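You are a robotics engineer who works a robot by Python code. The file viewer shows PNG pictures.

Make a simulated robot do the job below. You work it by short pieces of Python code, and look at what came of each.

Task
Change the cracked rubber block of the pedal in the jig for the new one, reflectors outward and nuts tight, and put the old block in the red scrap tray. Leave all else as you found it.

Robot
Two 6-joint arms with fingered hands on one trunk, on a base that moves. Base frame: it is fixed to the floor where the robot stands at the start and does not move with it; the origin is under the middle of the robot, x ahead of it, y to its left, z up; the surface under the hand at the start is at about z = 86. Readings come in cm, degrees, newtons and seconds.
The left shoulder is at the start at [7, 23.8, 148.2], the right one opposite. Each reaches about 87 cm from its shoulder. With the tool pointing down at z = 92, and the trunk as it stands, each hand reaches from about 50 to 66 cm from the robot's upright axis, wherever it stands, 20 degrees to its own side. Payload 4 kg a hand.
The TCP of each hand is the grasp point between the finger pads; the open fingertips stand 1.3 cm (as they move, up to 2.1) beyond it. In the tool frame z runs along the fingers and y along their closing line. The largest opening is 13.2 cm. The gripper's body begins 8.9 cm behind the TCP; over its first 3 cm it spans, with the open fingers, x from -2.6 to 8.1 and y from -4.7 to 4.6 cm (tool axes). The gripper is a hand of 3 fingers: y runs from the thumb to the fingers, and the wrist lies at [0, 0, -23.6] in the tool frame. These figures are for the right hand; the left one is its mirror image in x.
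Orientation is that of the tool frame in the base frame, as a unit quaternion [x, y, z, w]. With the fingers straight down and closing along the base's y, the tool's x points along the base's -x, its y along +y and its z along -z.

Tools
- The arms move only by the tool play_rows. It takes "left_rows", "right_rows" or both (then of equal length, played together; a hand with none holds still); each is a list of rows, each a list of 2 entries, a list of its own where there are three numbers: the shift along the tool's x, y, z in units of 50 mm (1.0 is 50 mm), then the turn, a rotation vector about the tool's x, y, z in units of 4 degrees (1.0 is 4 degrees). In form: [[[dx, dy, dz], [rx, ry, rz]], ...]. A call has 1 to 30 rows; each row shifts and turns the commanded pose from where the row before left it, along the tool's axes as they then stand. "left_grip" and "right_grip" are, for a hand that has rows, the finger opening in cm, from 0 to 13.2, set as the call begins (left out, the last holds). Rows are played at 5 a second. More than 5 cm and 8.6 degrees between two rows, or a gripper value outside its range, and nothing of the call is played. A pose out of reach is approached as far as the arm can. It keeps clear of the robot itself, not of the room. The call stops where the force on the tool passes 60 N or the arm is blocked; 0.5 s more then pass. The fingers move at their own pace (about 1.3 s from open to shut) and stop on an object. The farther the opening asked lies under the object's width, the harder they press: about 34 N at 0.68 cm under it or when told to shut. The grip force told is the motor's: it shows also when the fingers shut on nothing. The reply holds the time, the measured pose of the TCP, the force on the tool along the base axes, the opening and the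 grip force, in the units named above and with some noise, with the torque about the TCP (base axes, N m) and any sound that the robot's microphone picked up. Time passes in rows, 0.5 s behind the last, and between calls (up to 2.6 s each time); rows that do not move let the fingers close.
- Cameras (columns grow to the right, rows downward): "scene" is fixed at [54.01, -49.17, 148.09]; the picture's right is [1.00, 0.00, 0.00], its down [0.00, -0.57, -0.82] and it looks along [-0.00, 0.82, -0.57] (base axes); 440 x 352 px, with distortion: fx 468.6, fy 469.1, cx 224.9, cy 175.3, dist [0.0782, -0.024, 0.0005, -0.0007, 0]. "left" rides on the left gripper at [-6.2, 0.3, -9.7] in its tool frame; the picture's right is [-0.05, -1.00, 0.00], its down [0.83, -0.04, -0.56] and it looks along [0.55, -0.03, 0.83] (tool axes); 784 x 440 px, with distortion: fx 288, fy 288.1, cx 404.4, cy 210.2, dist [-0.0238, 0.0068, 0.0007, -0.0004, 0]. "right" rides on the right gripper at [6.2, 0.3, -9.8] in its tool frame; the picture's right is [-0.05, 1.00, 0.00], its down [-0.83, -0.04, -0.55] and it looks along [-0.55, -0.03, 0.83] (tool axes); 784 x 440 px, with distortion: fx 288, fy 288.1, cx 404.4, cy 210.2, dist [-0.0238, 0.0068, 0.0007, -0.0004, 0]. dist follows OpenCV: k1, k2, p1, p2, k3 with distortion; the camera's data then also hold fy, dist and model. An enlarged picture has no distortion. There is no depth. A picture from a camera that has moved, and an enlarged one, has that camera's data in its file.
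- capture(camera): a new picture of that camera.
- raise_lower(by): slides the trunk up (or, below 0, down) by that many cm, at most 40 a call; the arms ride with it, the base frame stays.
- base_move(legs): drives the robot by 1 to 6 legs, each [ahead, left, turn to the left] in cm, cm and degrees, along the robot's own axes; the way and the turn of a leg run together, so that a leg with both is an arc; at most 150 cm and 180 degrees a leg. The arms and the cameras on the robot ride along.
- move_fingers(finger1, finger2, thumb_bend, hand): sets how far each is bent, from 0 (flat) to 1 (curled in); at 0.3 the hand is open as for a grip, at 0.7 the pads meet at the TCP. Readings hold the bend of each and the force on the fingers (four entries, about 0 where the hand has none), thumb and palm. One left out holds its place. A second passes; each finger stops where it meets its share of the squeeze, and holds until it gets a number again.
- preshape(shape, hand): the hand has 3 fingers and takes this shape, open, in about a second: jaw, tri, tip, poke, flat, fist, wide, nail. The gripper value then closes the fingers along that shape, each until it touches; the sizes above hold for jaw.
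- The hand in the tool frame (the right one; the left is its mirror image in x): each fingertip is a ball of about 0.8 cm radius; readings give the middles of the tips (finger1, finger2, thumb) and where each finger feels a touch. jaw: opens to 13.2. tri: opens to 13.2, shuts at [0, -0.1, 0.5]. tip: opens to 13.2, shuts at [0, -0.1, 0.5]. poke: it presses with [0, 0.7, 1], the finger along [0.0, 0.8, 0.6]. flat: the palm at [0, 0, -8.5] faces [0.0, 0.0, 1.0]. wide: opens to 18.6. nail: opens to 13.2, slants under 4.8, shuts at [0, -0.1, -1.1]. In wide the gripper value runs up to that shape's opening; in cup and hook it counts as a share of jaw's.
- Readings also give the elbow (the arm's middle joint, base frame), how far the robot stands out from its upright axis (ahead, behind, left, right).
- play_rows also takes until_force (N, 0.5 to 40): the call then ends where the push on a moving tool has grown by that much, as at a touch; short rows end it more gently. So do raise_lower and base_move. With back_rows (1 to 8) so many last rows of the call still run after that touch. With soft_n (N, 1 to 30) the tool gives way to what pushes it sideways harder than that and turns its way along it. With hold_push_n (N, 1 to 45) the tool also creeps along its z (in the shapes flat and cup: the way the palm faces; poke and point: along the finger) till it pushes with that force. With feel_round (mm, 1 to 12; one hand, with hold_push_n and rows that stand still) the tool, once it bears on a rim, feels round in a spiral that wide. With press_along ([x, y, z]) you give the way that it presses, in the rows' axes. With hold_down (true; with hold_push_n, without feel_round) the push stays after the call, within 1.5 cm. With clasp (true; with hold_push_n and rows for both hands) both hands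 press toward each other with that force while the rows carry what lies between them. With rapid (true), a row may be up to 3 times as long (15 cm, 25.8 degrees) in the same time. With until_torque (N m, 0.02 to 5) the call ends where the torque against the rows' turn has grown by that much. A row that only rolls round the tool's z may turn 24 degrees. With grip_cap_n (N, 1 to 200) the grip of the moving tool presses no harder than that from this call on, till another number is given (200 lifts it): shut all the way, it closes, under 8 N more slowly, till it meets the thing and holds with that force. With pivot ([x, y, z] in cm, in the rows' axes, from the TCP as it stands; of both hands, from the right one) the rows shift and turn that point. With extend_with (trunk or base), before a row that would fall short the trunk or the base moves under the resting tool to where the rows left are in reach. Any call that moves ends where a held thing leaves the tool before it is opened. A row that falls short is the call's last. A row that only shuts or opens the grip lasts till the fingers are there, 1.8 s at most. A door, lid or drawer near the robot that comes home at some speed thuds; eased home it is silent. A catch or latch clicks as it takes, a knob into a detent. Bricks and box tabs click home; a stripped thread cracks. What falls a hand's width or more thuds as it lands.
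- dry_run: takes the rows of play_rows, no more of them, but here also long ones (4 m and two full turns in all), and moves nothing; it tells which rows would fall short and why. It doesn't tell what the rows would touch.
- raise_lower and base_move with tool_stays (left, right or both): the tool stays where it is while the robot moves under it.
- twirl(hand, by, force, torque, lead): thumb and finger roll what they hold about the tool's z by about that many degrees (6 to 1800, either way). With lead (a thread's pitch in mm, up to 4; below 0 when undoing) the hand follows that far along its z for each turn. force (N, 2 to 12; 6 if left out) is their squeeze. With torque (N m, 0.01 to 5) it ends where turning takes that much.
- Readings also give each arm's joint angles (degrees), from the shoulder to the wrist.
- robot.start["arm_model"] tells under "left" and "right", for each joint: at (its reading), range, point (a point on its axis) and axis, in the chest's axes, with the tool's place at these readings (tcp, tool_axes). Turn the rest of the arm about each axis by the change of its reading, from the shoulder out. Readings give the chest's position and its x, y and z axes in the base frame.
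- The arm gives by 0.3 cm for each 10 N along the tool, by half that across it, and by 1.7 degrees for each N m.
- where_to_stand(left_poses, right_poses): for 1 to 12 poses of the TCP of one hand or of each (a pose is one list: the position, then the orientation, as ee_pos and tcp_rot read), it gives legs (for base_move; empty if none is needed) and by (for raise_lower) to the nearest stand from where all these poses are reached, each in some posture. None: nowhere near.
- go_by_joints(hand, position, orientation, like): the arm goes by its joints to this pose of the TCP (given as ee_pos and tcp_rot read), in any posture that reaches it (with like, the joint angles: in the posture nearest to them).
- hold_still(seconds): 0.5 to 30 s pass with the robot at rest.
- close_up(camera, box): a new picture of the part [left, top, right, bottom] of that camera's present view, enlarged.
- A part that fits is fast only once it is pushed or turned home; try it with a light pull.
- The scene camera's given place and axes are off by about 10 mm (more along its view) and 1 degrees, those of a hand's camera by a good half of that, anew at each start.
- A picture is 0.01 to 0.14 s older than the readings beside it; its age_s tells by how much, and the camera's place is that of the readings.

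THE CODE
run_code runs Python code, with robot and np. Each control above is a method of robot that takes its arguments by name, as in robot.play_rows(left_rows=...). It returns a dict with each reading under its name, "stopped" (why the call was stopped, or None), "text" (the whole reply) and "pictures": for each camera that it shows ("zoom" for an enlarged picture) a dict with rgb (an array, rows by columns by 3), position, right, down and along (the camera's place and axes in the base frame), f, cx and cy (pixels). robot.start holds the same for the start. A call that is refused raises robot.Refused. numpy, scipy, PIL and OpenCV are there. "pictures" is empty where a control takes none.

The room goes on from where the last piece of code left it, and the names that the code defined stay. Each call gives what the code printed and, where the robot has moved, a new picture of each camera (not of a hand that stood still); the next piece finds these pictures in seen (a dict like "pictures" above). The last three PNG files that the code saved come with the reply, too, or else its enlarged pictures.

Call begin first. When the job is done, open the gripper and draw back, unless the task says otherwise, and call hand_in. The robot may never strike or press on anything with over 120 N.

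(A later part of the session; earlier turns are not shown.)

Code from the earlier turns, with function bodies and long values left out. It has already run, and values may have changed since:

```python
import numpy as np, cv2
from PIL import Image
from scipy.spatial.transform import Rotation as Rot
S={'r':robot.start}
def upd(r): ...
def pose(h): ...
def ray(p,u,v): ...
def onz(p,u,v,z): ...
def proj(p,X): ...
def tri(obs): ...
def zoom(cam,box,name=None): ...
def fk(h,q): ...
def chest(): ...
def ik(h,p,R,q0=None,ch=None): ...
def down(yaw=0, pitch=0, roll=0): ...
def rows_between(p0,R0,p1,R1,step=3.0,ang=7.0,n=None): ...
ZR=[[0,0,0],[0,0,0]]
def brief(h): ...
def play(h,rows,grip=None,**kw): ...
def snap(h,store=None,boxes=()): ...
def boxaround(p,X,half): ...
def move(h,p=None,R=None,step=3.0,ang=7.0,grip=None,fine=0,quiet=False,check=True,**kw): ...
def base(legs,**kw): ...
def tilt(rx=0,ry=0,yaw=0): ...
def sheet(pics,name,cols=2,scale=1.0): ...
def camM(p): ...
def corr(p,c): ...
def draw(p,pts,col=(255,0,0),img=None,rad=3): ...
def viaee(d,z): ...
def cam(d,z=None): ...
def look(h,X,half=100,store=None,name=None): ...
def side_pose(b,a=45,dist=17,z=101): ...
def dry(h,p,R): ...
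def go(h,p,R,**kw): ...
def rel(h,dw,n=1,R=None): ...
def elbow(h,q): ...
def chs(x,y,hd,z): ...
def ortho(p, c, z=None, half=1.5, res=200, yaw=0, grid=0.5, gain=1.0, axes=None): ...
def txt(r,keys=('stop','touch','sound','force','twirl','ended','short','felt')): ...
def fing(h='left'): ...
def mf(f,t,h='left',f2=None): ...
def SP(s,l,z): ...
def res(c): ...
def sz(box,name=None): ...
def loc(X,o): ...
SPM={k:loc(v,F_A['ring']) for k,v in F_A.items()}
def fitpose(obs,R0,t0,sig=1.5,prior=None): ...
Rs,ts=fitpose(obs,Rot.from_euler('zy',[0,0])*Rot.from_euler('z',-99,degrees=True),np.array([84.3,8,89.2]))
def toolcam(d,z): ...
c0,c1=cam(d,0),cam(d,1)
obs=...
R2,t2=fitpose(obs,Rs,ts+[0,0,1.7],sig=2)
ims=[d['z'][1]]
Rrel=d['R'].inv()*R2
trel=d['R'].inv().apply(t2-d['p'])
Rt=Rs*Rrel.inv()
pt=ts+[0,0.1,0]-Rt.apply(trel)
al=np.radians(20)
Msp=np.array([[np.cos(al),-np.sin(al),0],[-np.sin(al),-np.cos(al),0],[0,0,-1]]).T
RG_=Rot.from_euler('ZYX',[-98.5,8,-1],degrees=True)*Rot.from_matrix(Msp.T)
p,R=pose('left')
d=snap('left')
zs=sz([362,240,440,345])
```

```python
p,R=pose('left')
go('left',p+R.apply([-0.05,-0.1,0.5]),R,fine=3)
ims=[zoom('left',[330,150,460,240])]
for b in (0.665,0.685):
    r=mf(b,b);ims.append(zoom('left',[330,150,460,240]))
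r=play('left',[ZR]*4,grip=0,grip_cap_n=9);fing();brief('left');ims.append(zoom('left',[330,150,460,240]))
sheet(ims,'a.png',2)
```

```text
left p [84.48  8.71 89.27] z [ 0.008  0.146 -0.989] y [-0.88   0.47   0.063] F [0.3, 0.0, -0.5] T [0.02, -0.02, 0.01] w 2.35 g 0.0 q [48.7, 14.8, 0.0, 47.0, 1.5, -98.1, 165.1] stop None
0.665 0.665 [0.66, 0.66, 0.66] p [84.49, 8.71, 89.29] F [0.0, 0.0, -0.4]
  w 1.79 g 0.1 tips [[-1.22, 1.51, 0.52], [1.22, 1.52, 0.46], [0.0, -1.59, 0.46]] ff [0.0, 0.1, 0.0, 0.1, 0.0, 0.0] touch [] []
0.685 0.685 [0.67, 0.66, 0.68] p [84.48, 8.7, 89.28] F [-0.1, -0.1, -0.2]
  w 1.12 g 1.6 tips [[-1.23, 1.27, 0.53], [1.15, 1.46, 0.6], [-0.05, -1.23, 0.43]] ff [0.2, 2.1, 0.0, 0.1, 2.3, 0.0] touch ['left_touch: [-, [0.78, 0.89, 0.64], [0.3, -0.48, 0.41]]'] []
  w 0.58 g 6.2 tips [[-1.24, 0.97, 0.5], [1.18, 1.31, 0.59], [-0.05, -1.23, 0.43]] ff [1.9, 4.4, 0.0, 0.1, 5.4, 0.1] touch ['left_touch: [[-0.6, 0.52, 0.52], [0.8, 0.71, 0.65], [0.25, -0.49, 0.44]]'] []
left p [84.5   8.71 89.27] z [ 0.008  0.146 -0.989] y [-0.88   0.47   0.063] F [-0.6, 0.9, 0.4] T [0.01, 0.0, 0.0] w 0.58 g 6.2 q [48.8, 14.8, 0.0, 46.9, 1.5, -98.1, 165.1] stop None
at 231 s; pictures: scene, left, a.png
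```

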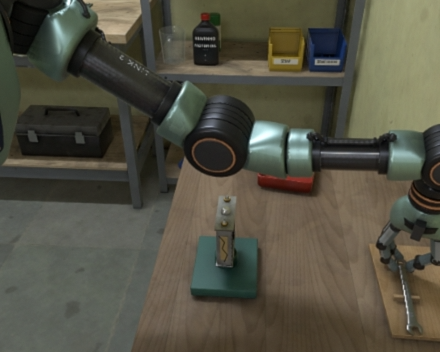

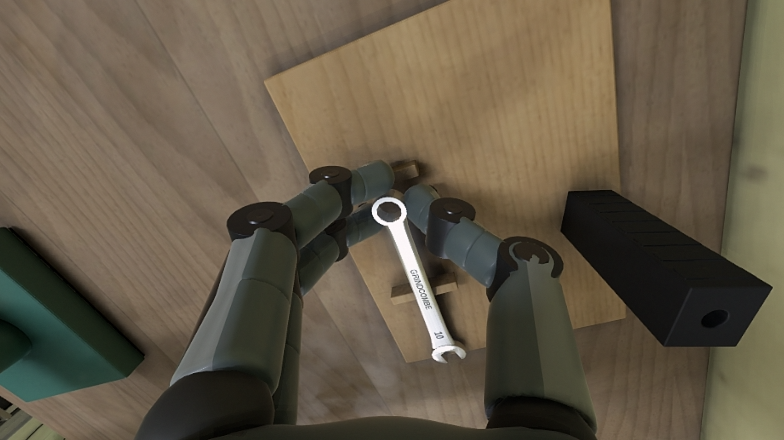

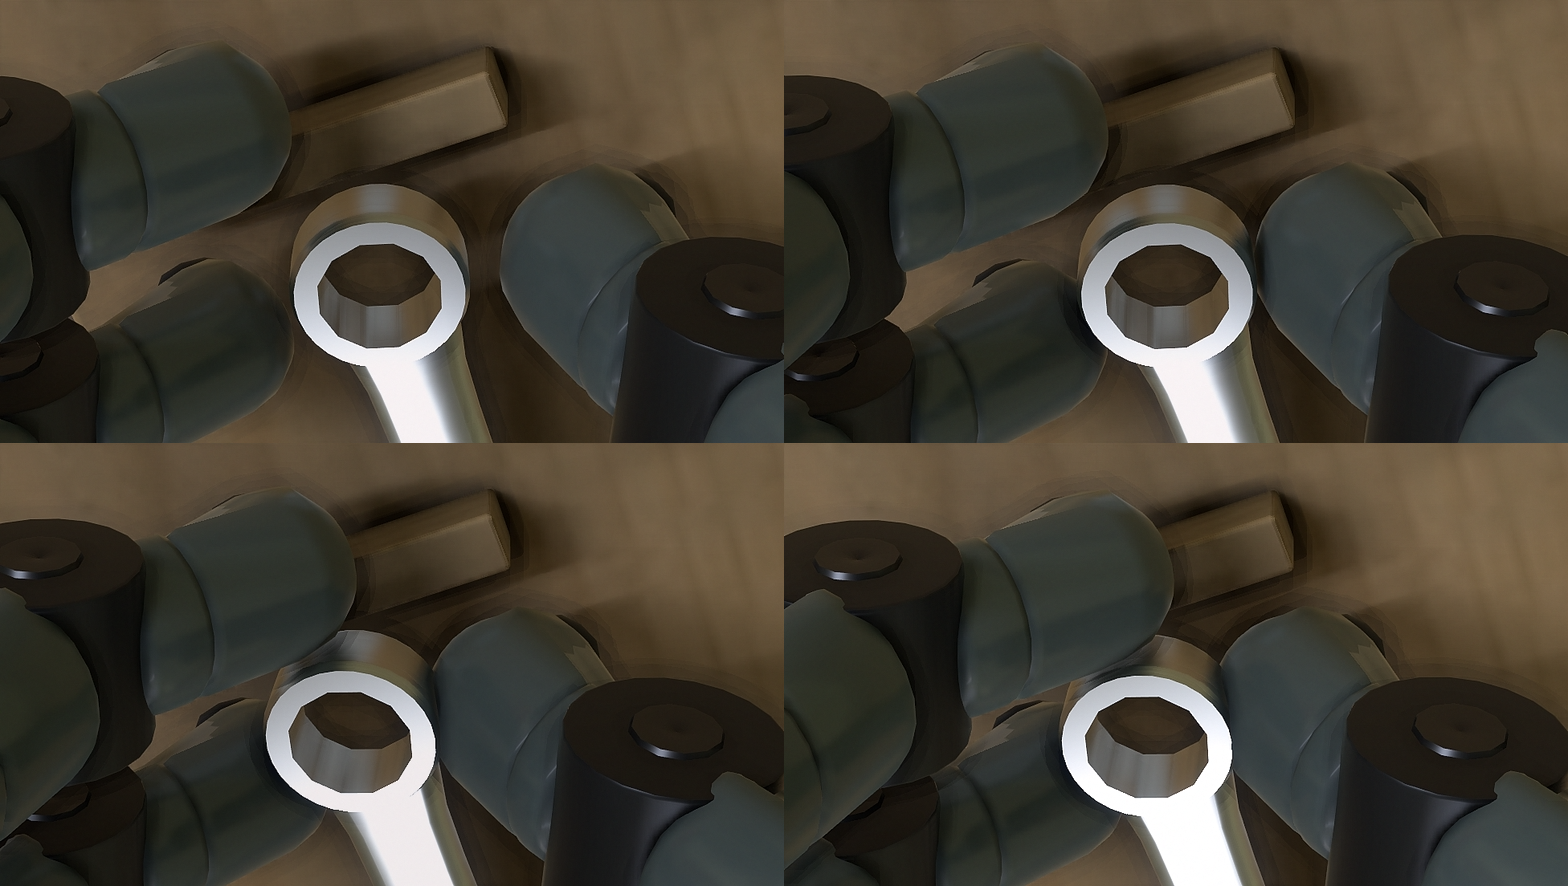

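```python
r=play('left',[ZR]*4,grip=0,grip_cap_n=12);fing()
r=play('left',rel('left',[0,0,1.2],n=3)+[ZR]*2);fing();brief('left')
z1=zoom('left',[310,150,510,375])
r=play('left',rel('left',[0,0,1.5],n=3)+[ZR]*5);fing();brief('left')
d=snap('left');d['z'].append(zoom('left',[330,160,460,240],'a.png'));d['z'].append(zoom('left',[350,240,500,375],'b.png'));fing()
zs=sz([362,230,440,335]);Image.fromarray(cv2.resize(zs['rgb'],None,fx=2,fy=2,interpolation=cv2.INTER_CUBIC)).save('c.png')
```

```text
w 0.64 g 8.5 tips [[-1.15, 0.79, 0.57], [1.18, 1.31, 0.59], [0.03, -1.06, 0.32]] ff [2.8, 6.3, 0.1, 0.1, 7.5, 0.1] touch ['left_touch: [[-0.58, 0.56, 0.53], [0.81, 0.81, 0.45], [0.13, -0.46, 0.37]]'] []
  w 0.64 g 8.6 tips [[-1.19, 0.64, 0.32], [1.18, 1.31, 0.59], [0.03, -1.06, 0.32]] ff [3.1, 6.6, 0.1, 0.1, 7.3, 0.1] touch ['left_touch: [[-0.6, 0.57, 0.53], [0.89, 0.77, 0.51], [0.21, -0.5, 0.43]]'] []
left p [84.46  8.62 90.41] z [ 0.005  0.147 -0.989] y [-0.88   0.47   0.065] F [-0.1, 0.4, -0.2] T [0.02, 0.01, 0.03] w 0.64 g 8.6 q [48.8, 14.9, 0.0, 49.1, 1.5, -100.3, 165.1] stop None
  w 0.53 g 8.5 tips [[-1.24, 0.66, 0.52], [1.18, 1.31, 0.59], [0.03, -1.06, 0.32]] ff [1.8, 7.3, 0.0, 0.0, 6.7, 0.0] touch ['left_touch: [[-0.54, 0.57, 0.35], [0.98, 0.84, 0.47], [0.32, -0.56, 0.47]]'] []
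left p [84.56  8.74 91.95] z [ 0.005  0.147 -0.989] y [-0.88   0.47   0.065] F [0.1, 0.0, -0.1] T [0.03, -0.02, -0.03] w 0.53 g 8.5 q [49.0, 15.2, 0.0, 51.5, 1.7, -102.8, 164.9] stop None
  w 0.53 g 8.3 tips [[-1.24, 0.66, 0.52], [1.18, 1.31, 0.59], [0.03, -1.06, 0.32]] ff [2.0, 7.4, 0.1, 0.0, 6.7, 0.1] touch ['left_touch: [[-0.52, 0.64, 0.28], [0.91, 0.77, 0.49], [0.31, -0.46, 0.45]]'] []
at 236 s; pictures: scene, left, a.png, b.png, c.png
```

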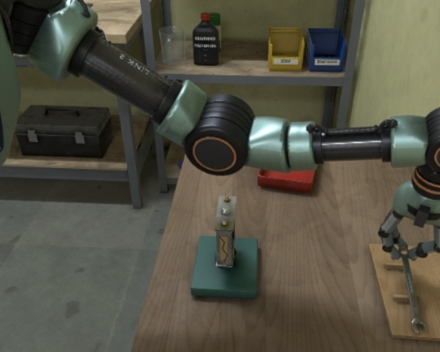

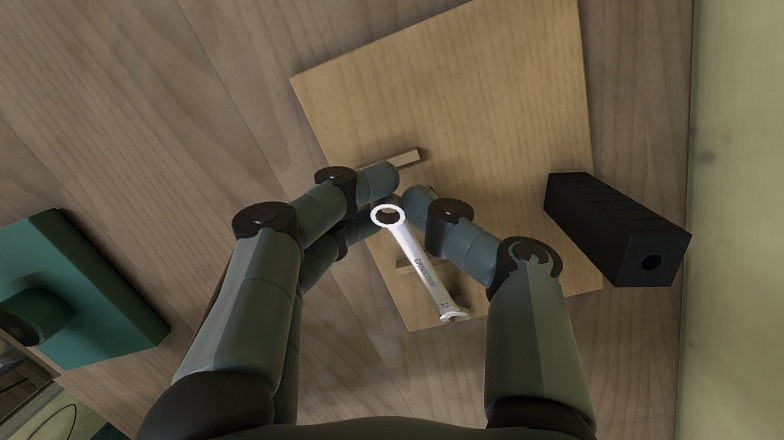

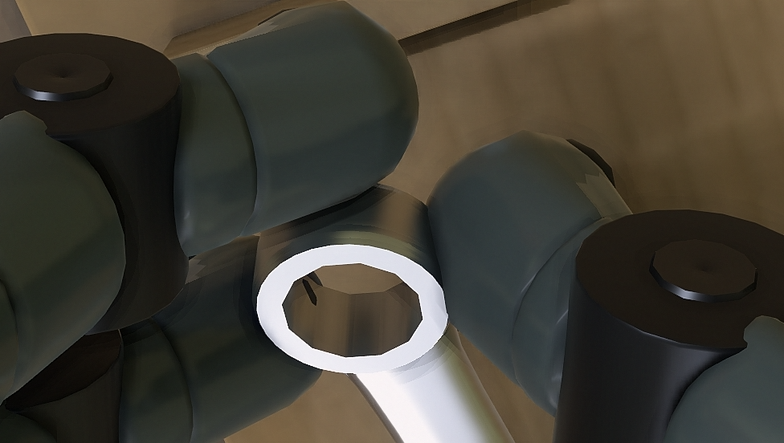

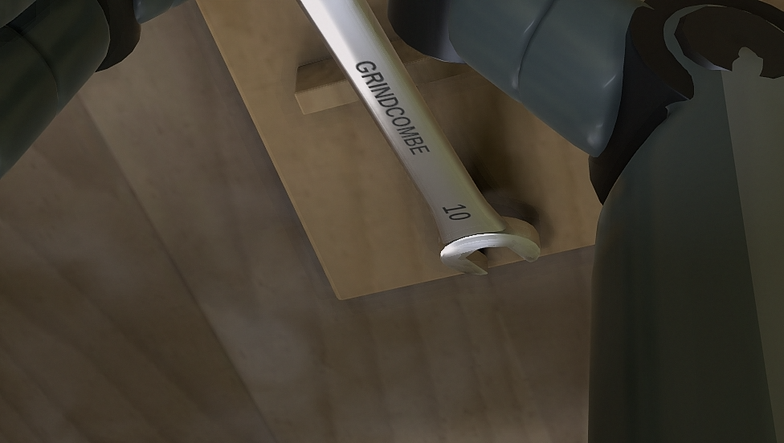

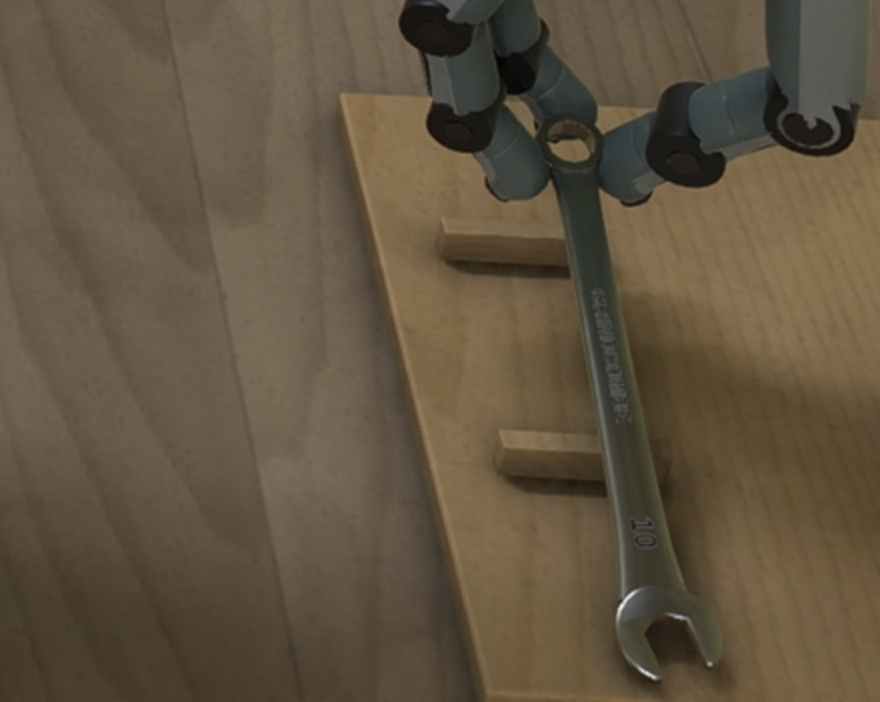

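```python
p,R=pose('left')
Rv=down(90-98.5+90-20-90+90)  # placeholder, replaced below
xa=R.apply([1,0,0]);yw=np.degrees(np.arctan2(xa[1],xa[0]))+180;print(yw)
Rv=down(yw)
ringt=np.array([0.2,0.3,0.4])
go('left',np.array([84.45,11.2,91.3])-Rv.apply(ringt),Rv,step=0.4,ang=1.5);fing()
z1=sz([362,220,440,335])
go('left',np.array([84.5,11.9,90.0])-Rv.apply(ringt),Rv,step=0.3);fing()
z2=sz([362,220,440,335])
sheet([z1,z2],'a.png')
```

```text
61.42085238584015
left p [85.01 11.28 91.73] z [ 0.004 -0.002 -1.   ] y [-0.876  0.482 -0.004] F [1.2, -0.2, 0.1] T [0.0, 0.0, -0.01] w 0.42 g 11.0 q [46.8, 21.8, 0.0, 52.9, 15.2, -101.1, 162.7] stop None
  w 0.42 g 11.0 tips [[-1.24, 0.66, 0.52], [1.18, 1.31, 0.59], [0.01, -0.95, 0.31]] ff [1.6, 10.0, 0.1, 0.0, 9.9, 0.1] touch ['left_touch: [[-0.48, 0.68, 0.09], [0.77, 0.93, 0.47], [0.23, -0.38, 0.41]]'] []
left p [84.61 11.81 90.19] z [ 0.004 -0.002 -1.   ] y [-0.876  0.482 -0.004] F [0.6, -0.7, -0.4] T [0.0, 0.01, -0.01] w 0.49 g 11.9 q [45.8, 22.2, 0.0, 51.7, 15.7, -99.1, 162.1] stop None
  w 0.49 g 11.9 tips [[-1.23, 0.51, 0.4], [1.18, 1.31, 0.59], [0.01, -0.95, 0.31]] ff [2.2, 11.5, 0.1, 0.1, 10.5, 0.0] touch ['left_touch: [[-0.48, 0.75, 0.24], [0.85, 0.89, 0.47], [0.32, -0.34, 0.38]]'] []
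at 239 s; pictures: scene, left, a.png
```

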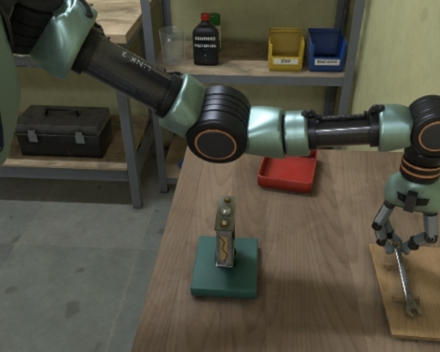

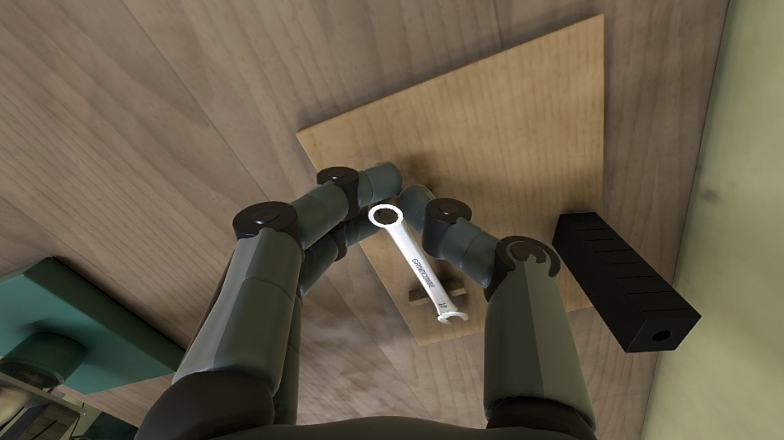

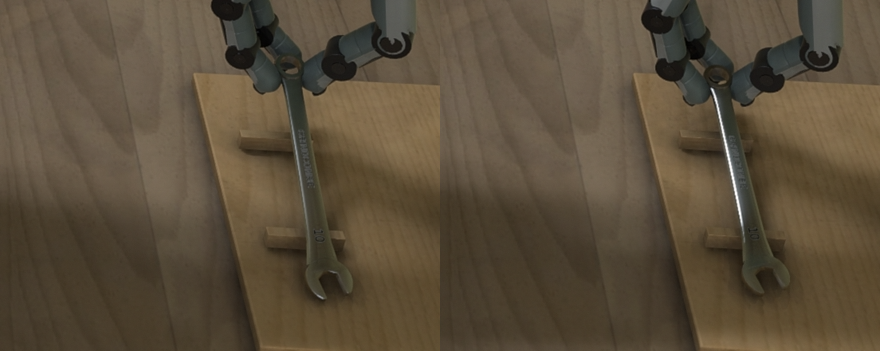

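```python
go('left',np.array([84.5,12.0,88.35])-Rv.apply(ringt),Rv,step=0.3,grip_cap_n=7,fine=1);fing()
z1=sz([362,230,440,335])
r=play('left',[ZR]*3,grip=0,grip_cap_n=3);r=mf(0.67,0.66);r=mf(0.64,0.63)
z2=sz([362,230,440,335])
sheet([z1,z2],'a.png')
```

```text
left p [84.85 12.07 88.83] z [ 0.     0.007 -1.   ] y [-0.88   0.474  0.003] F [0.6, -0.1, 0.1] T [-0.01, 0.03, 0.0] w 0.41 g 6.8 q [46.3, 21.8, 0.0, 48.4, 14.6, -96.4, 161.9] stop None
  w 0.41 g 6.8 tips [[-1.2, 0.66, 0.44], [1.18, 1.31, 0.59], [0.01, -1.07, 0.37]] ff [1.4, 7.8, 0.1, 0.1, 7.0, 0.0] touch ['left_touch: [[-0.39, 0.71, 0.47], [0.94, 0.84, 0.48], [0.26, -0.34, 0.42]]'] []
0.67 0.66 [0.68, 0.67, 0.67] p [84.99, 12.16, 88.81] F [-0.9, 0.2, -0.7]
  w 1.35 g 0.4 tips [[-1.21, 1.1, 0.56], [1.18, 1.31, 0.59], [0.0, -1.56, 0.45]] ff [0.0, 0.1, 0.1, 0.0, 0.0, 0.0] touch [] []
0.64 0.63 [0.66, 0.65, 0.65] p [85.0, 12.16, 88.81] F [0.4, -0.2, -0.2]
  w 2.04 g 0.0 tips [[-1.28, 1.46, 0.55], [1.24, 1.46, 0.54], [0.02, -1.77, 0.45]] ff [0.0, 0.0, 0.1, 0.0, 0.0, 0.1] touch [] []
at 244 s; pictures: scene, left, a.png
```

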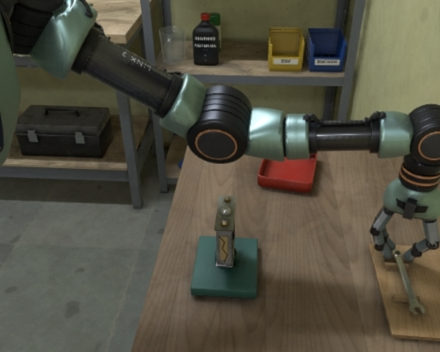

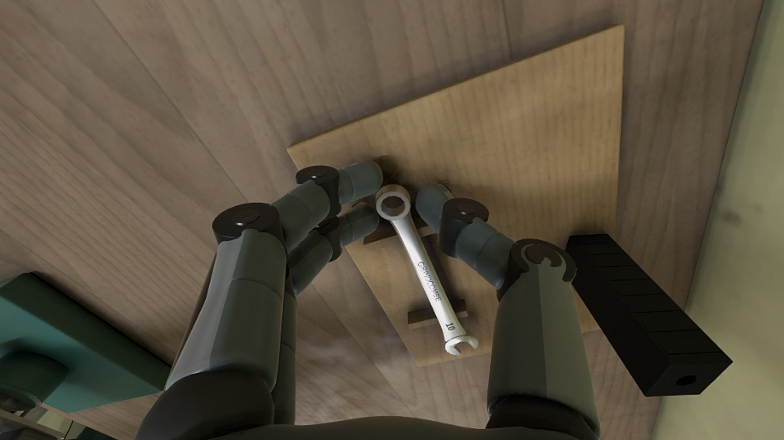

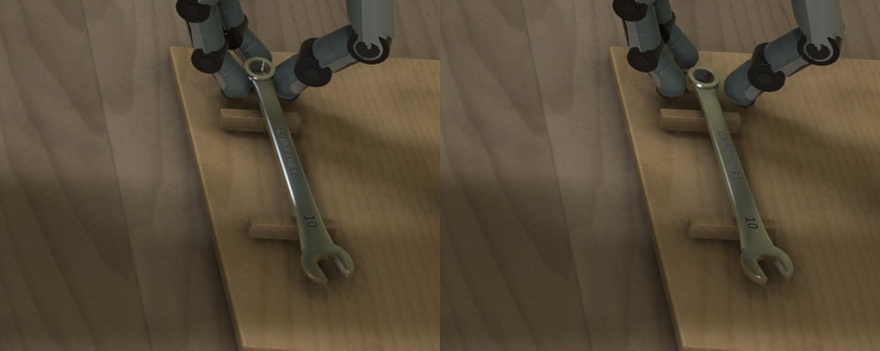

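```python
def settle(h,p,R,tol=0.06,n=6,atol=0.4):
    for k in range(n):
        p0,R0=pose(h);e=np.array(p)-p0
        if np.linalg.norm(e)<tol and np.degrees((R0.inv()*R).magnitude())<atol: break
        r=play(h,rows_between(p0,R0,p0+0.8*e,R,1,3)+[ZR])
        if r['stopped']: break
    brief(h)
r=play('left',[ZR]*2,grip=3.0)
p,R=pose('left')
go('left',p+[0,0,3],R,step=1.5)
go('left',[83.5,7,94],down(0),ang=8)
go('left',[84.0,5.0,92.5],down(-94),ang=8,grip=2.8)
d=snap('left');d['z'].append(zoom('left',[200,0,620,260],'a.png'))
im=ortho(cam(d,0),[84,5.5,88.2],half=(7.5,3),res=100,gain=1.4,yaw=-4);Image.fromarray(im).save('b.png')
```

```text
left p [84.88 12.23 91.77] z [ 0.001  0.005 -1.   ] y [-0.88   0.474  0.001] F [-0.3, 0.5, -0.4] T [0.02, 0.0, -0.02] w 2.89 g 0.0 q [46.6, 22.6, 0.0, 53.1, 15.3, -101.4, 162.7] stop None
left p [83.51  6.91 94.06] z [ 0.     0.002 -1.   ] y [0.    1.    0.002] F [-0.6, 0.8, -0.5] T [0.03, 0.0, 0.0] w 2.89 g 0.0 q [47.0, 17.4, 0.0, 58.7, 12.2, -106.6, 105.1] stop None
left p [84.19  4.91 92.58] z [-0.001 -0.001 -1.   ] y [ 0.997 -0.078 -0.001] F [0.0, -0.9, -0.5] T [0.01, -0.04, 0.01] w 2.78 g 0.2 q [48.9, 15.0, 0.0, 53.1, 10.2, -102.7, 11.0] stop None
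at 251 s; pictures: scene, left, a.png, b.png
```

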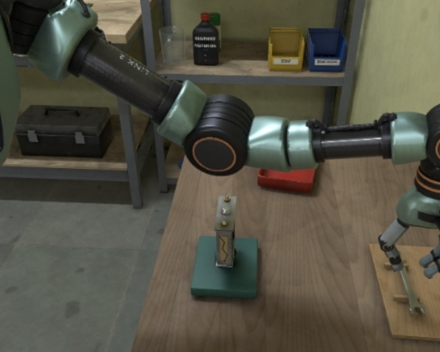

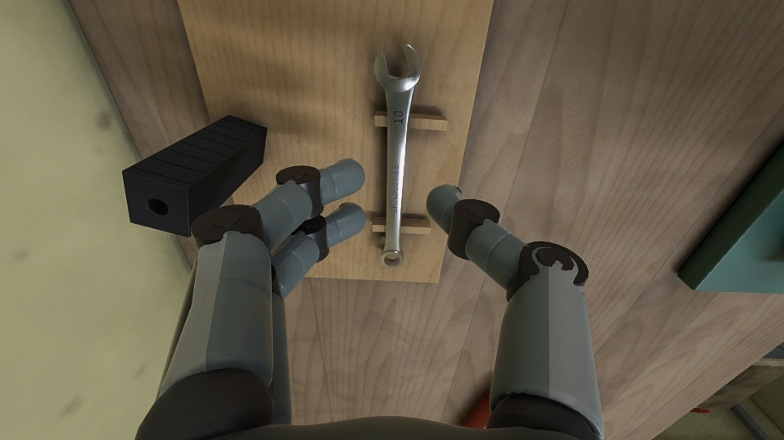

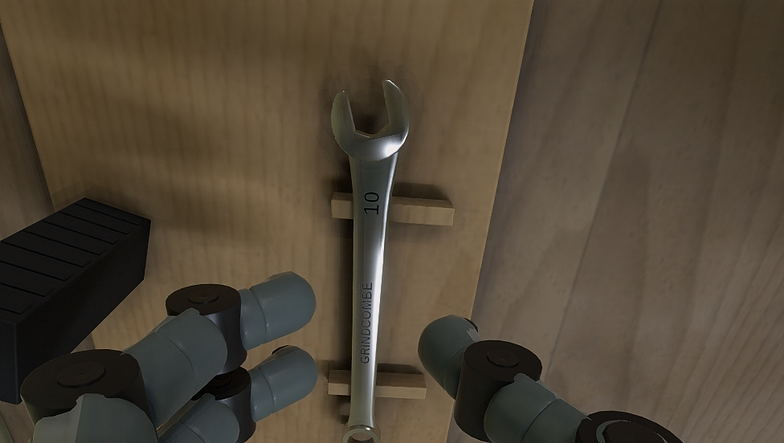

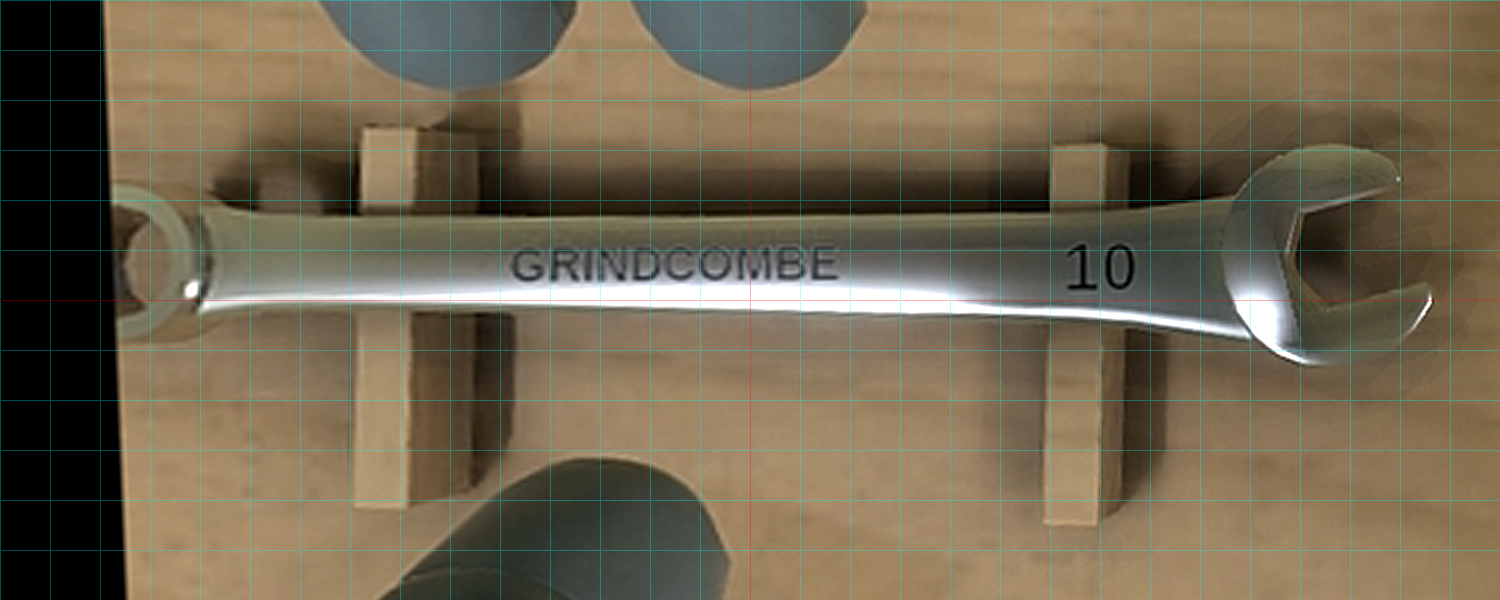

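```python
RE=down(-94.3)*Rot.from_euler('x',-2.2,degrees=True)
go('left',[84.3,4.8,89.4],RE,step=1.5,grip=2.5);settle('left',[84.3,4.8,89.3],RE,0.08)
r=play('left',rel('left',[0,0,-1.2],n=16),until_force=1.2);brief('left');fing()
d=snap('left');d['z'].append(zoom('left',[270,30,530,330],'a.png'));fing();brief('left')
```

```text
left p [84.26  4.79 89.3 ] z [ 0.037  0.002 -0.999] y [ 0.997 -0.072  0.037] F [-0.4, -0.2, 0.2] T [-0.01, -0.03, -0.01] w 2.61 g 0.1 q [46.2, 14.3, 0.0, 52.2, 9.4, -96.9, 11.5] stop None
left p [84.26  4.79 89.3 ] z [ 0.037  0.002 -0.999] y [ 0.997 -0.072  0.037] F [-0.4, -0.2, 0.2] T [-0.01, -0.03, -0.01] w 2.61 g 0.1 q [46.2, 14.3, 0.0, 52.2, 9.4, -96.9, 11.5] stop None
STOPPED stopped in row 14 (left hand): the force on the tool changed by as much as was asked; the commanded pose now lies on the row's line, as far along as the tool got
left p [84.24  4.96 88.41] z [ 0.035  0.    -0.999] y [ 0.997 -0.072  0.035] F [0.6, -0.1, -0.1] T [0.0, -0.01, 0.0] w 2.62 g 0.1 q [46.1, 14.3, 0.0, 50.9, 9.4, -95.5, 11.3] stop stopped in row 14 (left hand): the force on the tool changed by as much as was asked; the commanded pose now lies on the row's line, as far along as the tool got
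  w 2.62 g 0.1 tips [[-1.2, 2.05, 0.48], [1.22, 2.08, 0.46], [0.04, -2.08, 0.33]] ff [0.1, 0.0, 0.0, 0.0, 0.3, 0.0] touch ['left_touch: [-, -, [-0.29, -2.44, 1.43]]'] []
  w 2.62 g 0.1 tips [[-1.2, 2.05, 0.48], [1.22, 2.08, 0.46], [0.04, -2.08, 0.33]] ff [0.0, 0.1, 0.0, 0.0, 0.2, 0.0] touch [] []
left p [84.25  4.96 88.41] z [ 0.035  0.    -0.999] y [ 0.997 -0.072  0.035] F [-0.2, -0.7, -0.5] T [-0.02, -0.01, 0.0] w 2.62 g 0.1 q [46.1, 14.3, 0.0, 50.9, 9.4, -95.5, 11.3] stop None
at 256 s; pictures: scene, left, a.png
```

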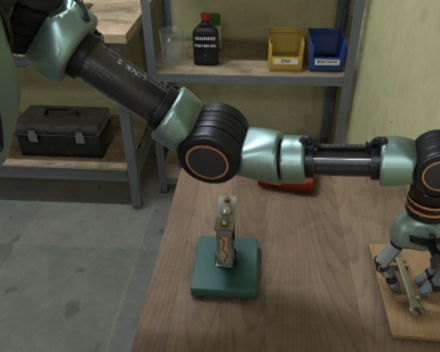

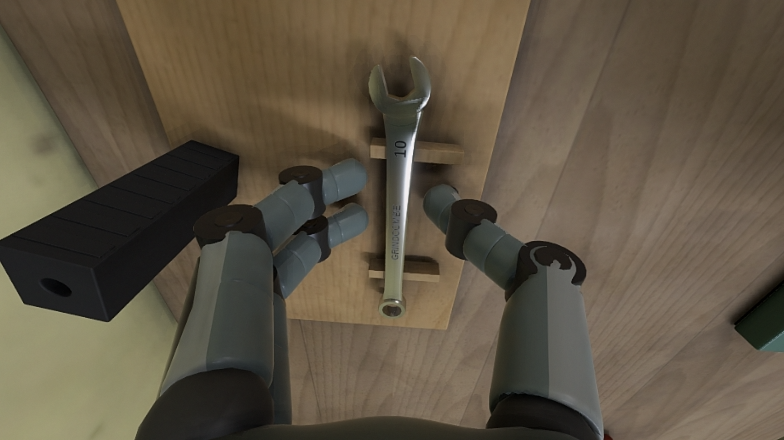

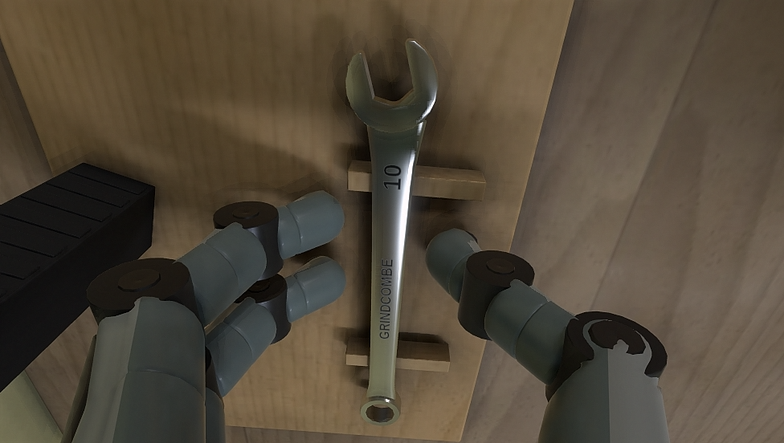

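```python
settle('left',[84.13,4.8,88.57],RE,0.06)
ims=[]
for b in (0.65,0.665,0.675,0.69):
    r=mf(b,b);ims.append(zoom('left',[310,30,490,330]))
sheet([i['rgb'][:,240:544] for i in ims],'a.png',4)
```

```text
left p [83.99  4.7  88.55] z [ 0.036 -0.01  -0.999] y [ 0.997 -0.069  0.037] F [-0.3, 0.2, 0.4] T [0.0, -0.01, 0.03] w 2.62 g 0.0 q [45.8, 14.4, 0.0, 51.6, 10.0, -95.9, 11.6] stop None
0.65 0.65 [0.64, 0.64, 0.65] p [84.0, 4.69, 88.56] F [-0.8, 0.6, -0.6]
  w 2.25 g 0.1 tips [[-1.19, 1.75, 0.52], [1.23, 1.79, 0.52], [0.02, -1.68, 0.39]] ff [0.0, 0.0, 0.0, 0.1, 0.1, 0.1] touch [] []
0.665 0.665 [0.66, 0.66, 0.66] p [84.01, 4.69, 88.56] F [0.9, 0.3, -0.6]
  w 1.78 g 0.2 tips [[-1.2, 1.51, 0.46], [1.23, 1.44, 0.48], [0.07, -1.45, 0.37]] ff [0.0, 0.1, 0.0, 0.1, 0.0, 0.0] touch [] []
0.675 0.675 [0.67, 0.67, 0.66] p [84.01, 4.69, 88.56] F [-0.7, -0.4, -0.2]
  w 1.52 g 0.8 tips [[-1.22, 1.28, 0.52], [1.17, 1.32, 0.5], [0.07, -1.45, 0.37]] ff [0.2, 0.0, 0.0, 0.0, 0.0, 0.0] touch [] []
0.69 0.69 [0.67, 0.67, 0.67] p [84.01, 4.69, 88.57] F [-0.1, 1.5, 0.8]
  w 1.44 g 0.8 tips [[-1.22, 1.28, 0.52], [1.17, 1.32, 0.5], [-0.02, -1.41, 0.47]] ff [0.3, 0.4, 0.1, 0.0, 0.6, 0.1] touch ['left_touch: [[-1.16, 0.58, 0.48], [1.16, 0.49, 0.59], [-0.07, -0.54, 0.55]]'] []
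at 264 s; pictures: scene, left, a.png
```

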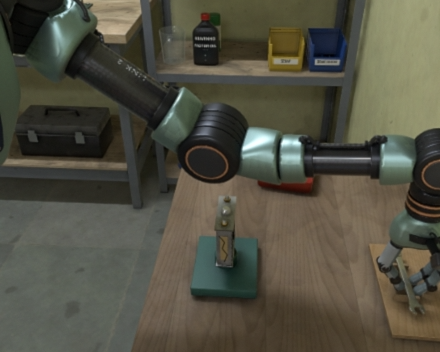

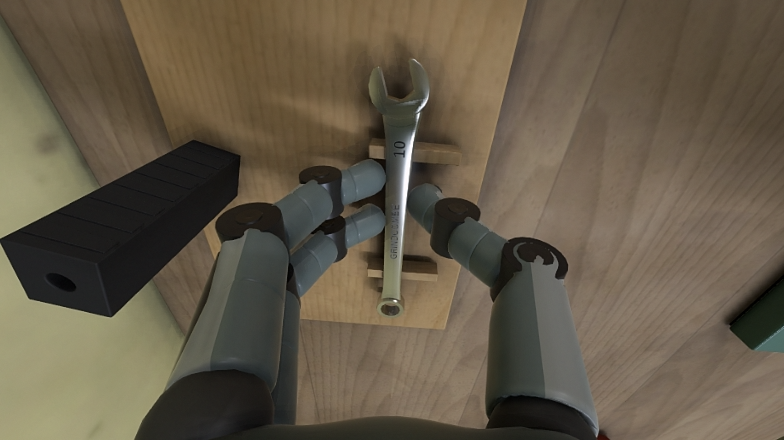

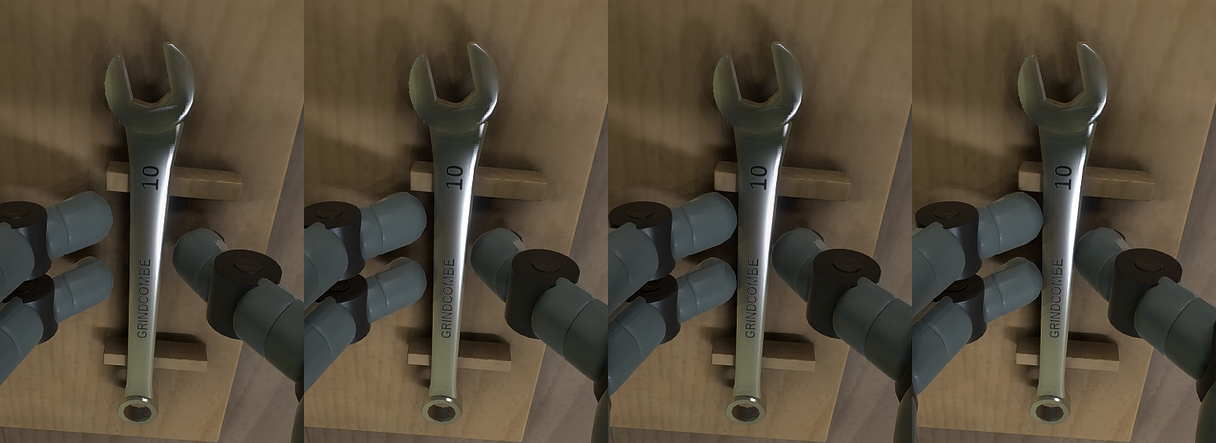

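```python
ims=[]
r=play('left',[ZR]*5,grip=0,grip_cap_n=4);fing();ims.append(zoom('left',[310,30,490,330]))
if r['left_fingertips'][0][1]-r['left_fingertips'][2][1]>2.15:
    r=play('left',rel('left',[0,0,0.8],n=3)+[ZR]*3);fing();brief('left');ims.append(zoom('left',[310,30,490,330]))
    r=play('left',[ZR]*5,grip=0,grip_cap_n=6);fing();ims.append(zoom('left',[310,30,490,330]))
sheet([i['rgb'][:,240:544] for i in ims],'a.png',4)
sz([362,235,440,335],'b.png')
```

```text
w 1.03 g 3.8 tips [[-1.19, 1.05, 0.53], [1.16, 1.21, 0.56], [-0.02, -1.28, 0.45]] ff [1.3, 1.3, 0.0, 0.0, 2.6, 0.0] touch ['left_touch: [[-1.2, 0.67, 0.53], [1.24, 0.58, 0.43], [-0.07, -0.48, 0.42]]'] []
  w 1.03 g 4.3 tips [[-1.19, 1.05, 0.53], [1.16, 1.21, 0.56], [-0.02, -1.28, 0.45]] ff [1.5, 1.4, 0.0, 0.0, 2.7, 0.1] touch ['left_touch: [[-1.22, 0.59, 0.37], [1.17, 0.55, 0.53], [-0.14, -0.52, 0.41]]'] []
left p [84.05  4.85 89.44] z [ 0.036 -0.01  -0.999] y [ 0.997 -0.069  0.037] F [0.2, 0.5, -0.6] T [0.02, 0.01, -0.02] w 1.03 g 4.3 q [45.8, 14.7, 0.0, 53.2, 10.2, -97.5, 11.7] stop None
  w 0.92 g 5.9 tips [[-1.19, 1.05, 0.53], [1.17, 1.06, 0.5], [-0.02, -1.28, 0.45]] ff [2.3, 2.5, 0.0, 0.0, 4.7, 0.0] touch ['left_touch: [[-1.19, 0.47, 0.35], [1.18, 0.51, 0.45], [-0.03, -0.61, 0.45]]'] []
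at 267 s; pictures: scene, left, a.png, b.png
```

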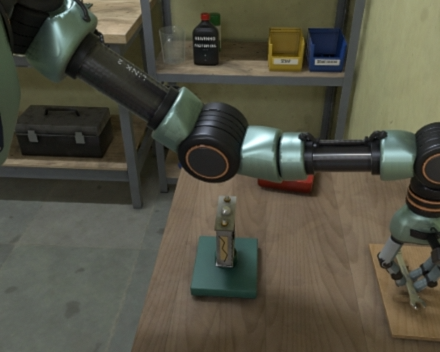

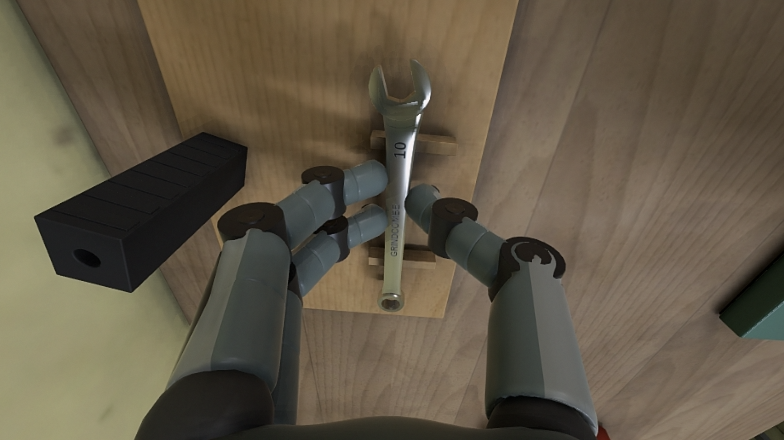

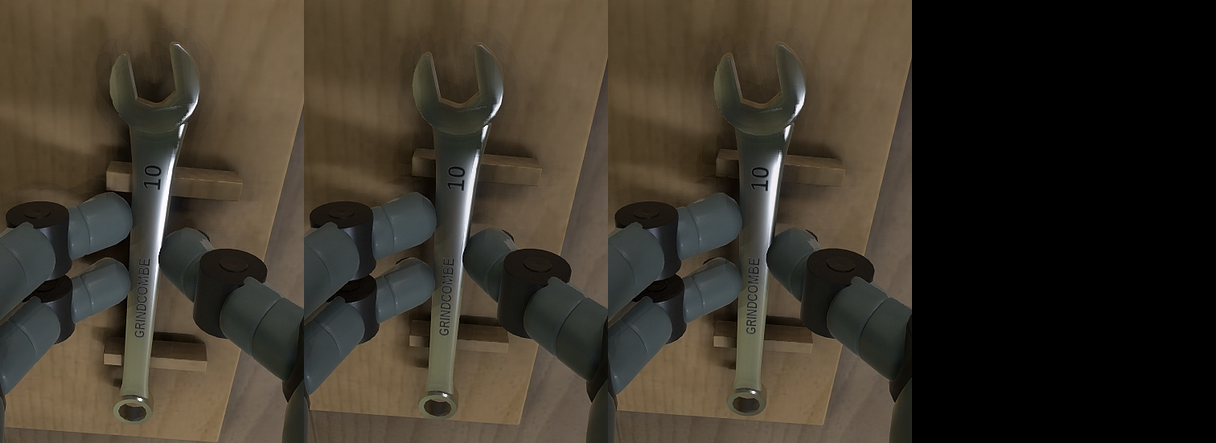

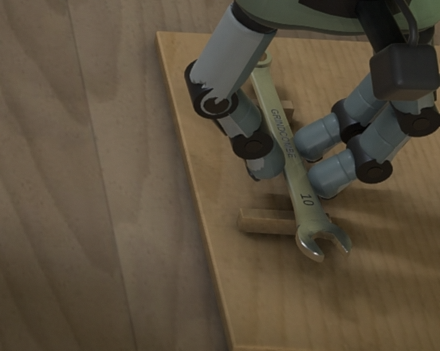

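```python
za=zoom('left',[310,30,490,330]);upd(robot.hold_still(seconds=8));fing();zb=zoom('left',[310,30,490,330])
print('diff',np.abs(za['rgb'].astype(int)-zb['rgb']).mean())
p,R=pose('left');go('left',p+[-1,0,4],R,step=1);fing()
DH=snap('left');DH['z'].append(zoom('left',[310,30,490,330]));DH['z'].append(zoom('left',[335,45,465,175],'a.png'));DH['z'].append(zoom('left',[330,195,460,325],'b.png'))
sheet([i['rgb'][:,240:544] for i in (za,zb,DH['z'][0])],'c.png',4)
def hand_over_poses(x,z,y=0,roll=45,yaw=0,sR=2.4):
    bx,by,hd=S['r']['robot x, y, heading'];H=Rot.from_euler('z',hd,degrees=True)
    Rsp=H*Rot.from_euler('z',yaw,degrees=True)*Rot.from_euler('x',-roll,degrees=True)
    o=np.array([bx,by,0])+H.apply([x,y,z])   # ring centre
    RL=Rsp*Rot.from_matrix(np.array([[-1,0,0],[0,1,0],[0,0,-1]]).T)
    RR=Rsp*Rot.from_matrix(np.array([[-1,0,0],[0,0,1],[0,1,0]]).T)
    return (o+Rsp.apply([6.9,0,0.45]),RL),(o+Rsp.apply([sR,-0.45,0]),RR),Rsp,o
for x in (46,50,54):
  for z in (94,98,102):
    (pl,RL),(pr,RR),_,_=hand_over_poses(x,z)
    ql,el=ik('left',pl,RL,q0=[45,-5,0,60,45,-100,90]);qr,er=ik('right',pr,RR,q0=[45,-5,0,60,45,-100,-90])
    print(x,z,ql.round(0),round(el,1),qr.round(0),round(er,1))
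```

```text
w 0.89 g 5.8 tips [[-1.19, 1.05, 0.53], [1.17, 1.06, 0.5], [-0.02, -1.28, 0.45]] ff [2.1, 2.6, 0.1, 0.1, 4.9, 0.1] touch ['left_touch: [[-1.19, 0.59, 0.49], [1.2, 0.46, 0.45], [0.06, -0.64, 0.39]]'] []
diff 9.155147725004223
left p [83.16  4.69 93.47] z [ 0.038 -0.008 -0.999] y [ 0.997 -0.069  0.038] F [0.2, -0.4, 0.7] T [-0.02, 0.02, 0.01] w 0.89 g 6.0 q [44.9, 15.2, 0.0, 62.2, 11.1, -105.4, 13.2] stop None
  w 0.89 g 6.0 tips [[-1.19, 1.05, 0.53], [1.17, 1.06, 0.5], [-0.02, -1.28, 0.45]] ff [2.3, 2.7, 0.0, 0.0, 4.9, 0.0] touch ['left_touch: [[-1.24, 0.61, 0.51], [1.13, 0.51, 0.52], [0.03, -0.56, 0.33]]'] []
46 94 [  24.  -11.    0.   87.   36. -104.  105.] 0.0 [  16.  -12.    0.   98.   35. -108.  -74.] 0.0
46 98 [  26.  -12.    0.   91.   36. -109.  110.] 0.0 [  19.  -13.    0.  102.   36. -113.  -69.] 0.0
46 102 [  29.  -12.    0.   94.   37. -113.  114.] 0.0 [  21.  -13.    0.  104.   38. -115.  -65.] 1.2
50 94 [  31.   -9.    0.   75.   37. -100.  104.] 0.0 [  23.  -10.    0.   88.   37. -105.  -74.] 0.0
50 98 [  33.  -10.    0.   79.   38. -105.  108.] 0.0 [  25.  -11.    0.   92.   37. -109.  -70.] 0.0
50 102 [  36.  -10.    0.   83.   39. -109.  112.] 0.0 [  28.  -12.    0.   95.   38. -114.  -66.] 0.0
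54 94 [ 40.  -8.   0.  61.  39. -95. 101.] 0.0 [  30.   -9.    0.   77.   38. -101.  -76.] 0.0
54 98 [  41.   -9.    0.   66.   39. -100.  105.] 0.0 [  32.   -9.    0.   81.   39. -105.  -72.] 0.0
54 102 [  43.   -9.    0.   70.   40. -104.  109.] 0.0 [  35.  -10.    0.   84.   40. -110.  -68.] 0.0
at 277 s; pictures: scene, left, a.png, b.png, c.png
```

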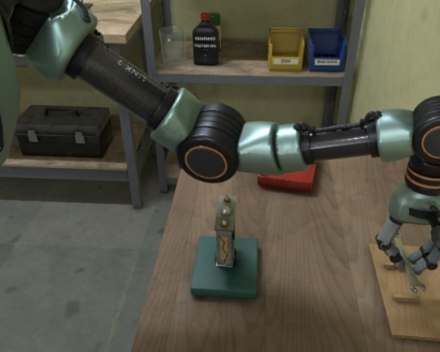

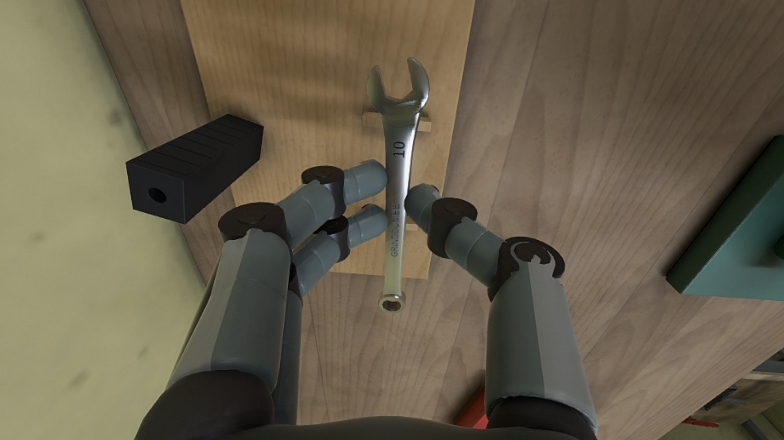

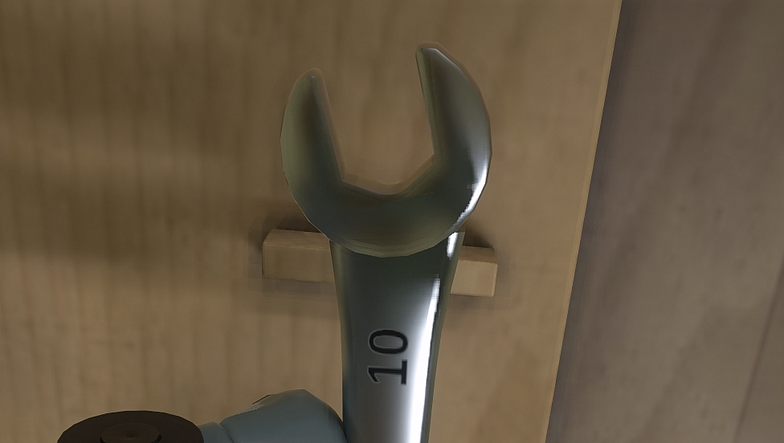

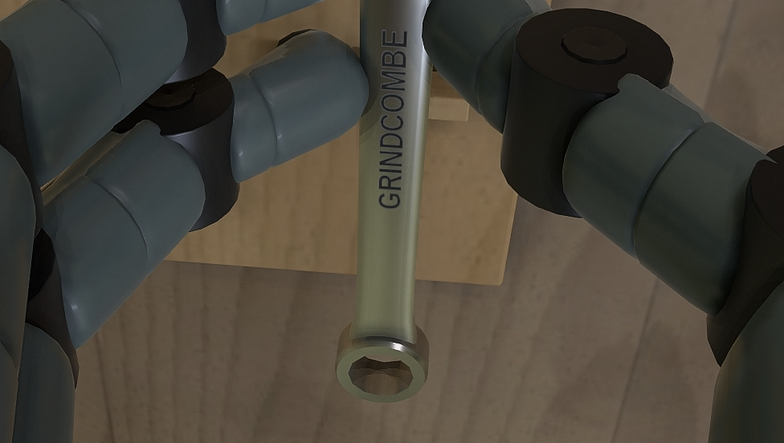

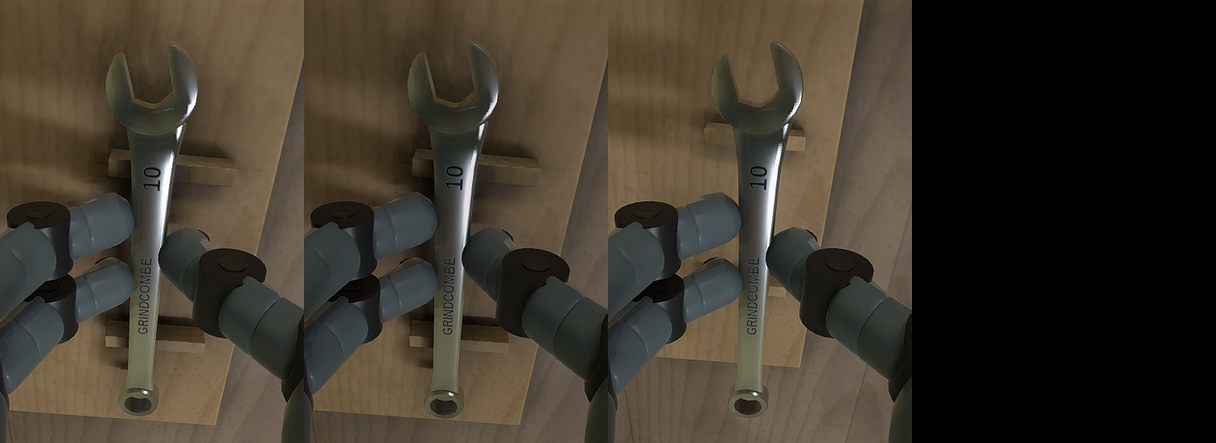

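```python
t1,t2_=toolcam(DH,1),toolcam(DH,2)
obs=[(t1,'zero',(388,341)),(t1,'tipL',(420,46)),(t1,'tipR',(314,70)),(t1,'inL',(436,157)),(t1,'inR',(343,181)),(t2_,'ring',(381,374)),(t2_,'G',(390,198)),(t2_,'E',(395,39))]
RspL,tspL=fitpose(obs,Rot.from_matrix(np.array([[-1,0,0],[0,1,0],[0,0,-1]]).T),np.array([6.9,0,0.45]),sig=2,prior=np.array([1,1,1,.1,.1,.1]))
print(tspL.round(2),RspL.as_matrix().round(3),'grasp pt',(RspL.apply([6.9,0,0])+tspL).round(2))
(pl,RL),(pr,RR),Rsp,o=hand_over_poses(54,96)
print(pl,pr,o)
go('left',[80,0,97],down(-80),step=1.2,ang=2.5);fing()
go('left',pl,RL,step=1.2,ang=2.5);fing()
print(S['r']['left_elbow'])
```

```text
res [ 0.5 -1.1  3.8 -1.6 -0.5  4.5 -0.7  1.5 -3.6 -3.4  0.5 -1.3 -0.6  3.8
  0.3 -2.4]
[ 6.87 -0.1   0.93] [[-0.998 -0.006  0.068]
 [ 0.01   0.972  0.233]
 [-0.067  0.233 -0.97 ]] grasp pt [-0.01 -0.03  0.46]
[ 66.12493878 -28.16218309  96.31819805] [ 61.76845681 -26.86755384  96.31819805] [ 59.71874989 -25.57916278  96.        ]
left p [7.980e+01 2.000e-02 9.691e+01] z [ 0.002  0.006 -1.   ] y [0.985 0.173 0.003] F [0.5, 0.6, -0.6] T [0.02, -0.02, 0.03] w 0.89 g 6.5 q [45.6, 9.3, 0.0, 68.9, 6.8, -114.6, 30.7] stop None
  w 0.89 g 6.5 tips [[-1.19, 1.05, 0.53], [1.17, 1.06, 0.5], [-0.02, -1.28, 0.45]] ff [2.4, 2.6, 0.0, 0.0, 4.9, 0.0] touch ['left_touch: [[-1.16, 0.54, 0.52], [1.25, 0.54, 0.5], [-0.06, -0.59, 0.47]]'] []
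left hand would fall short: row 2 (row 2: joint 5 at its end (1 is at the shoulder); short by 3.4 cm and 8.0 degrees; another posture of the arm reaches the last pose; with extend_with the robot looks for a place from which the rows are in reach)
Traceback (most recent call last):
  File "code69", line 9, in <module>
    go('left',pl,RL,step=1.2,ang=2.5);fing()
    ~~^^^^^^^^^^^^^^^^^^^^^^^^^^^^^^^
  File "code19", line 11, in go
    if not dry(h,p,R): raise RuntimeError('dry run failed')
                       ^^^^^^^^^^^^^^^^^^^^^^^^^^^^^^^^^^^^
RuntimeError: dry run failed
at 279 s; pictures: scene, left
```

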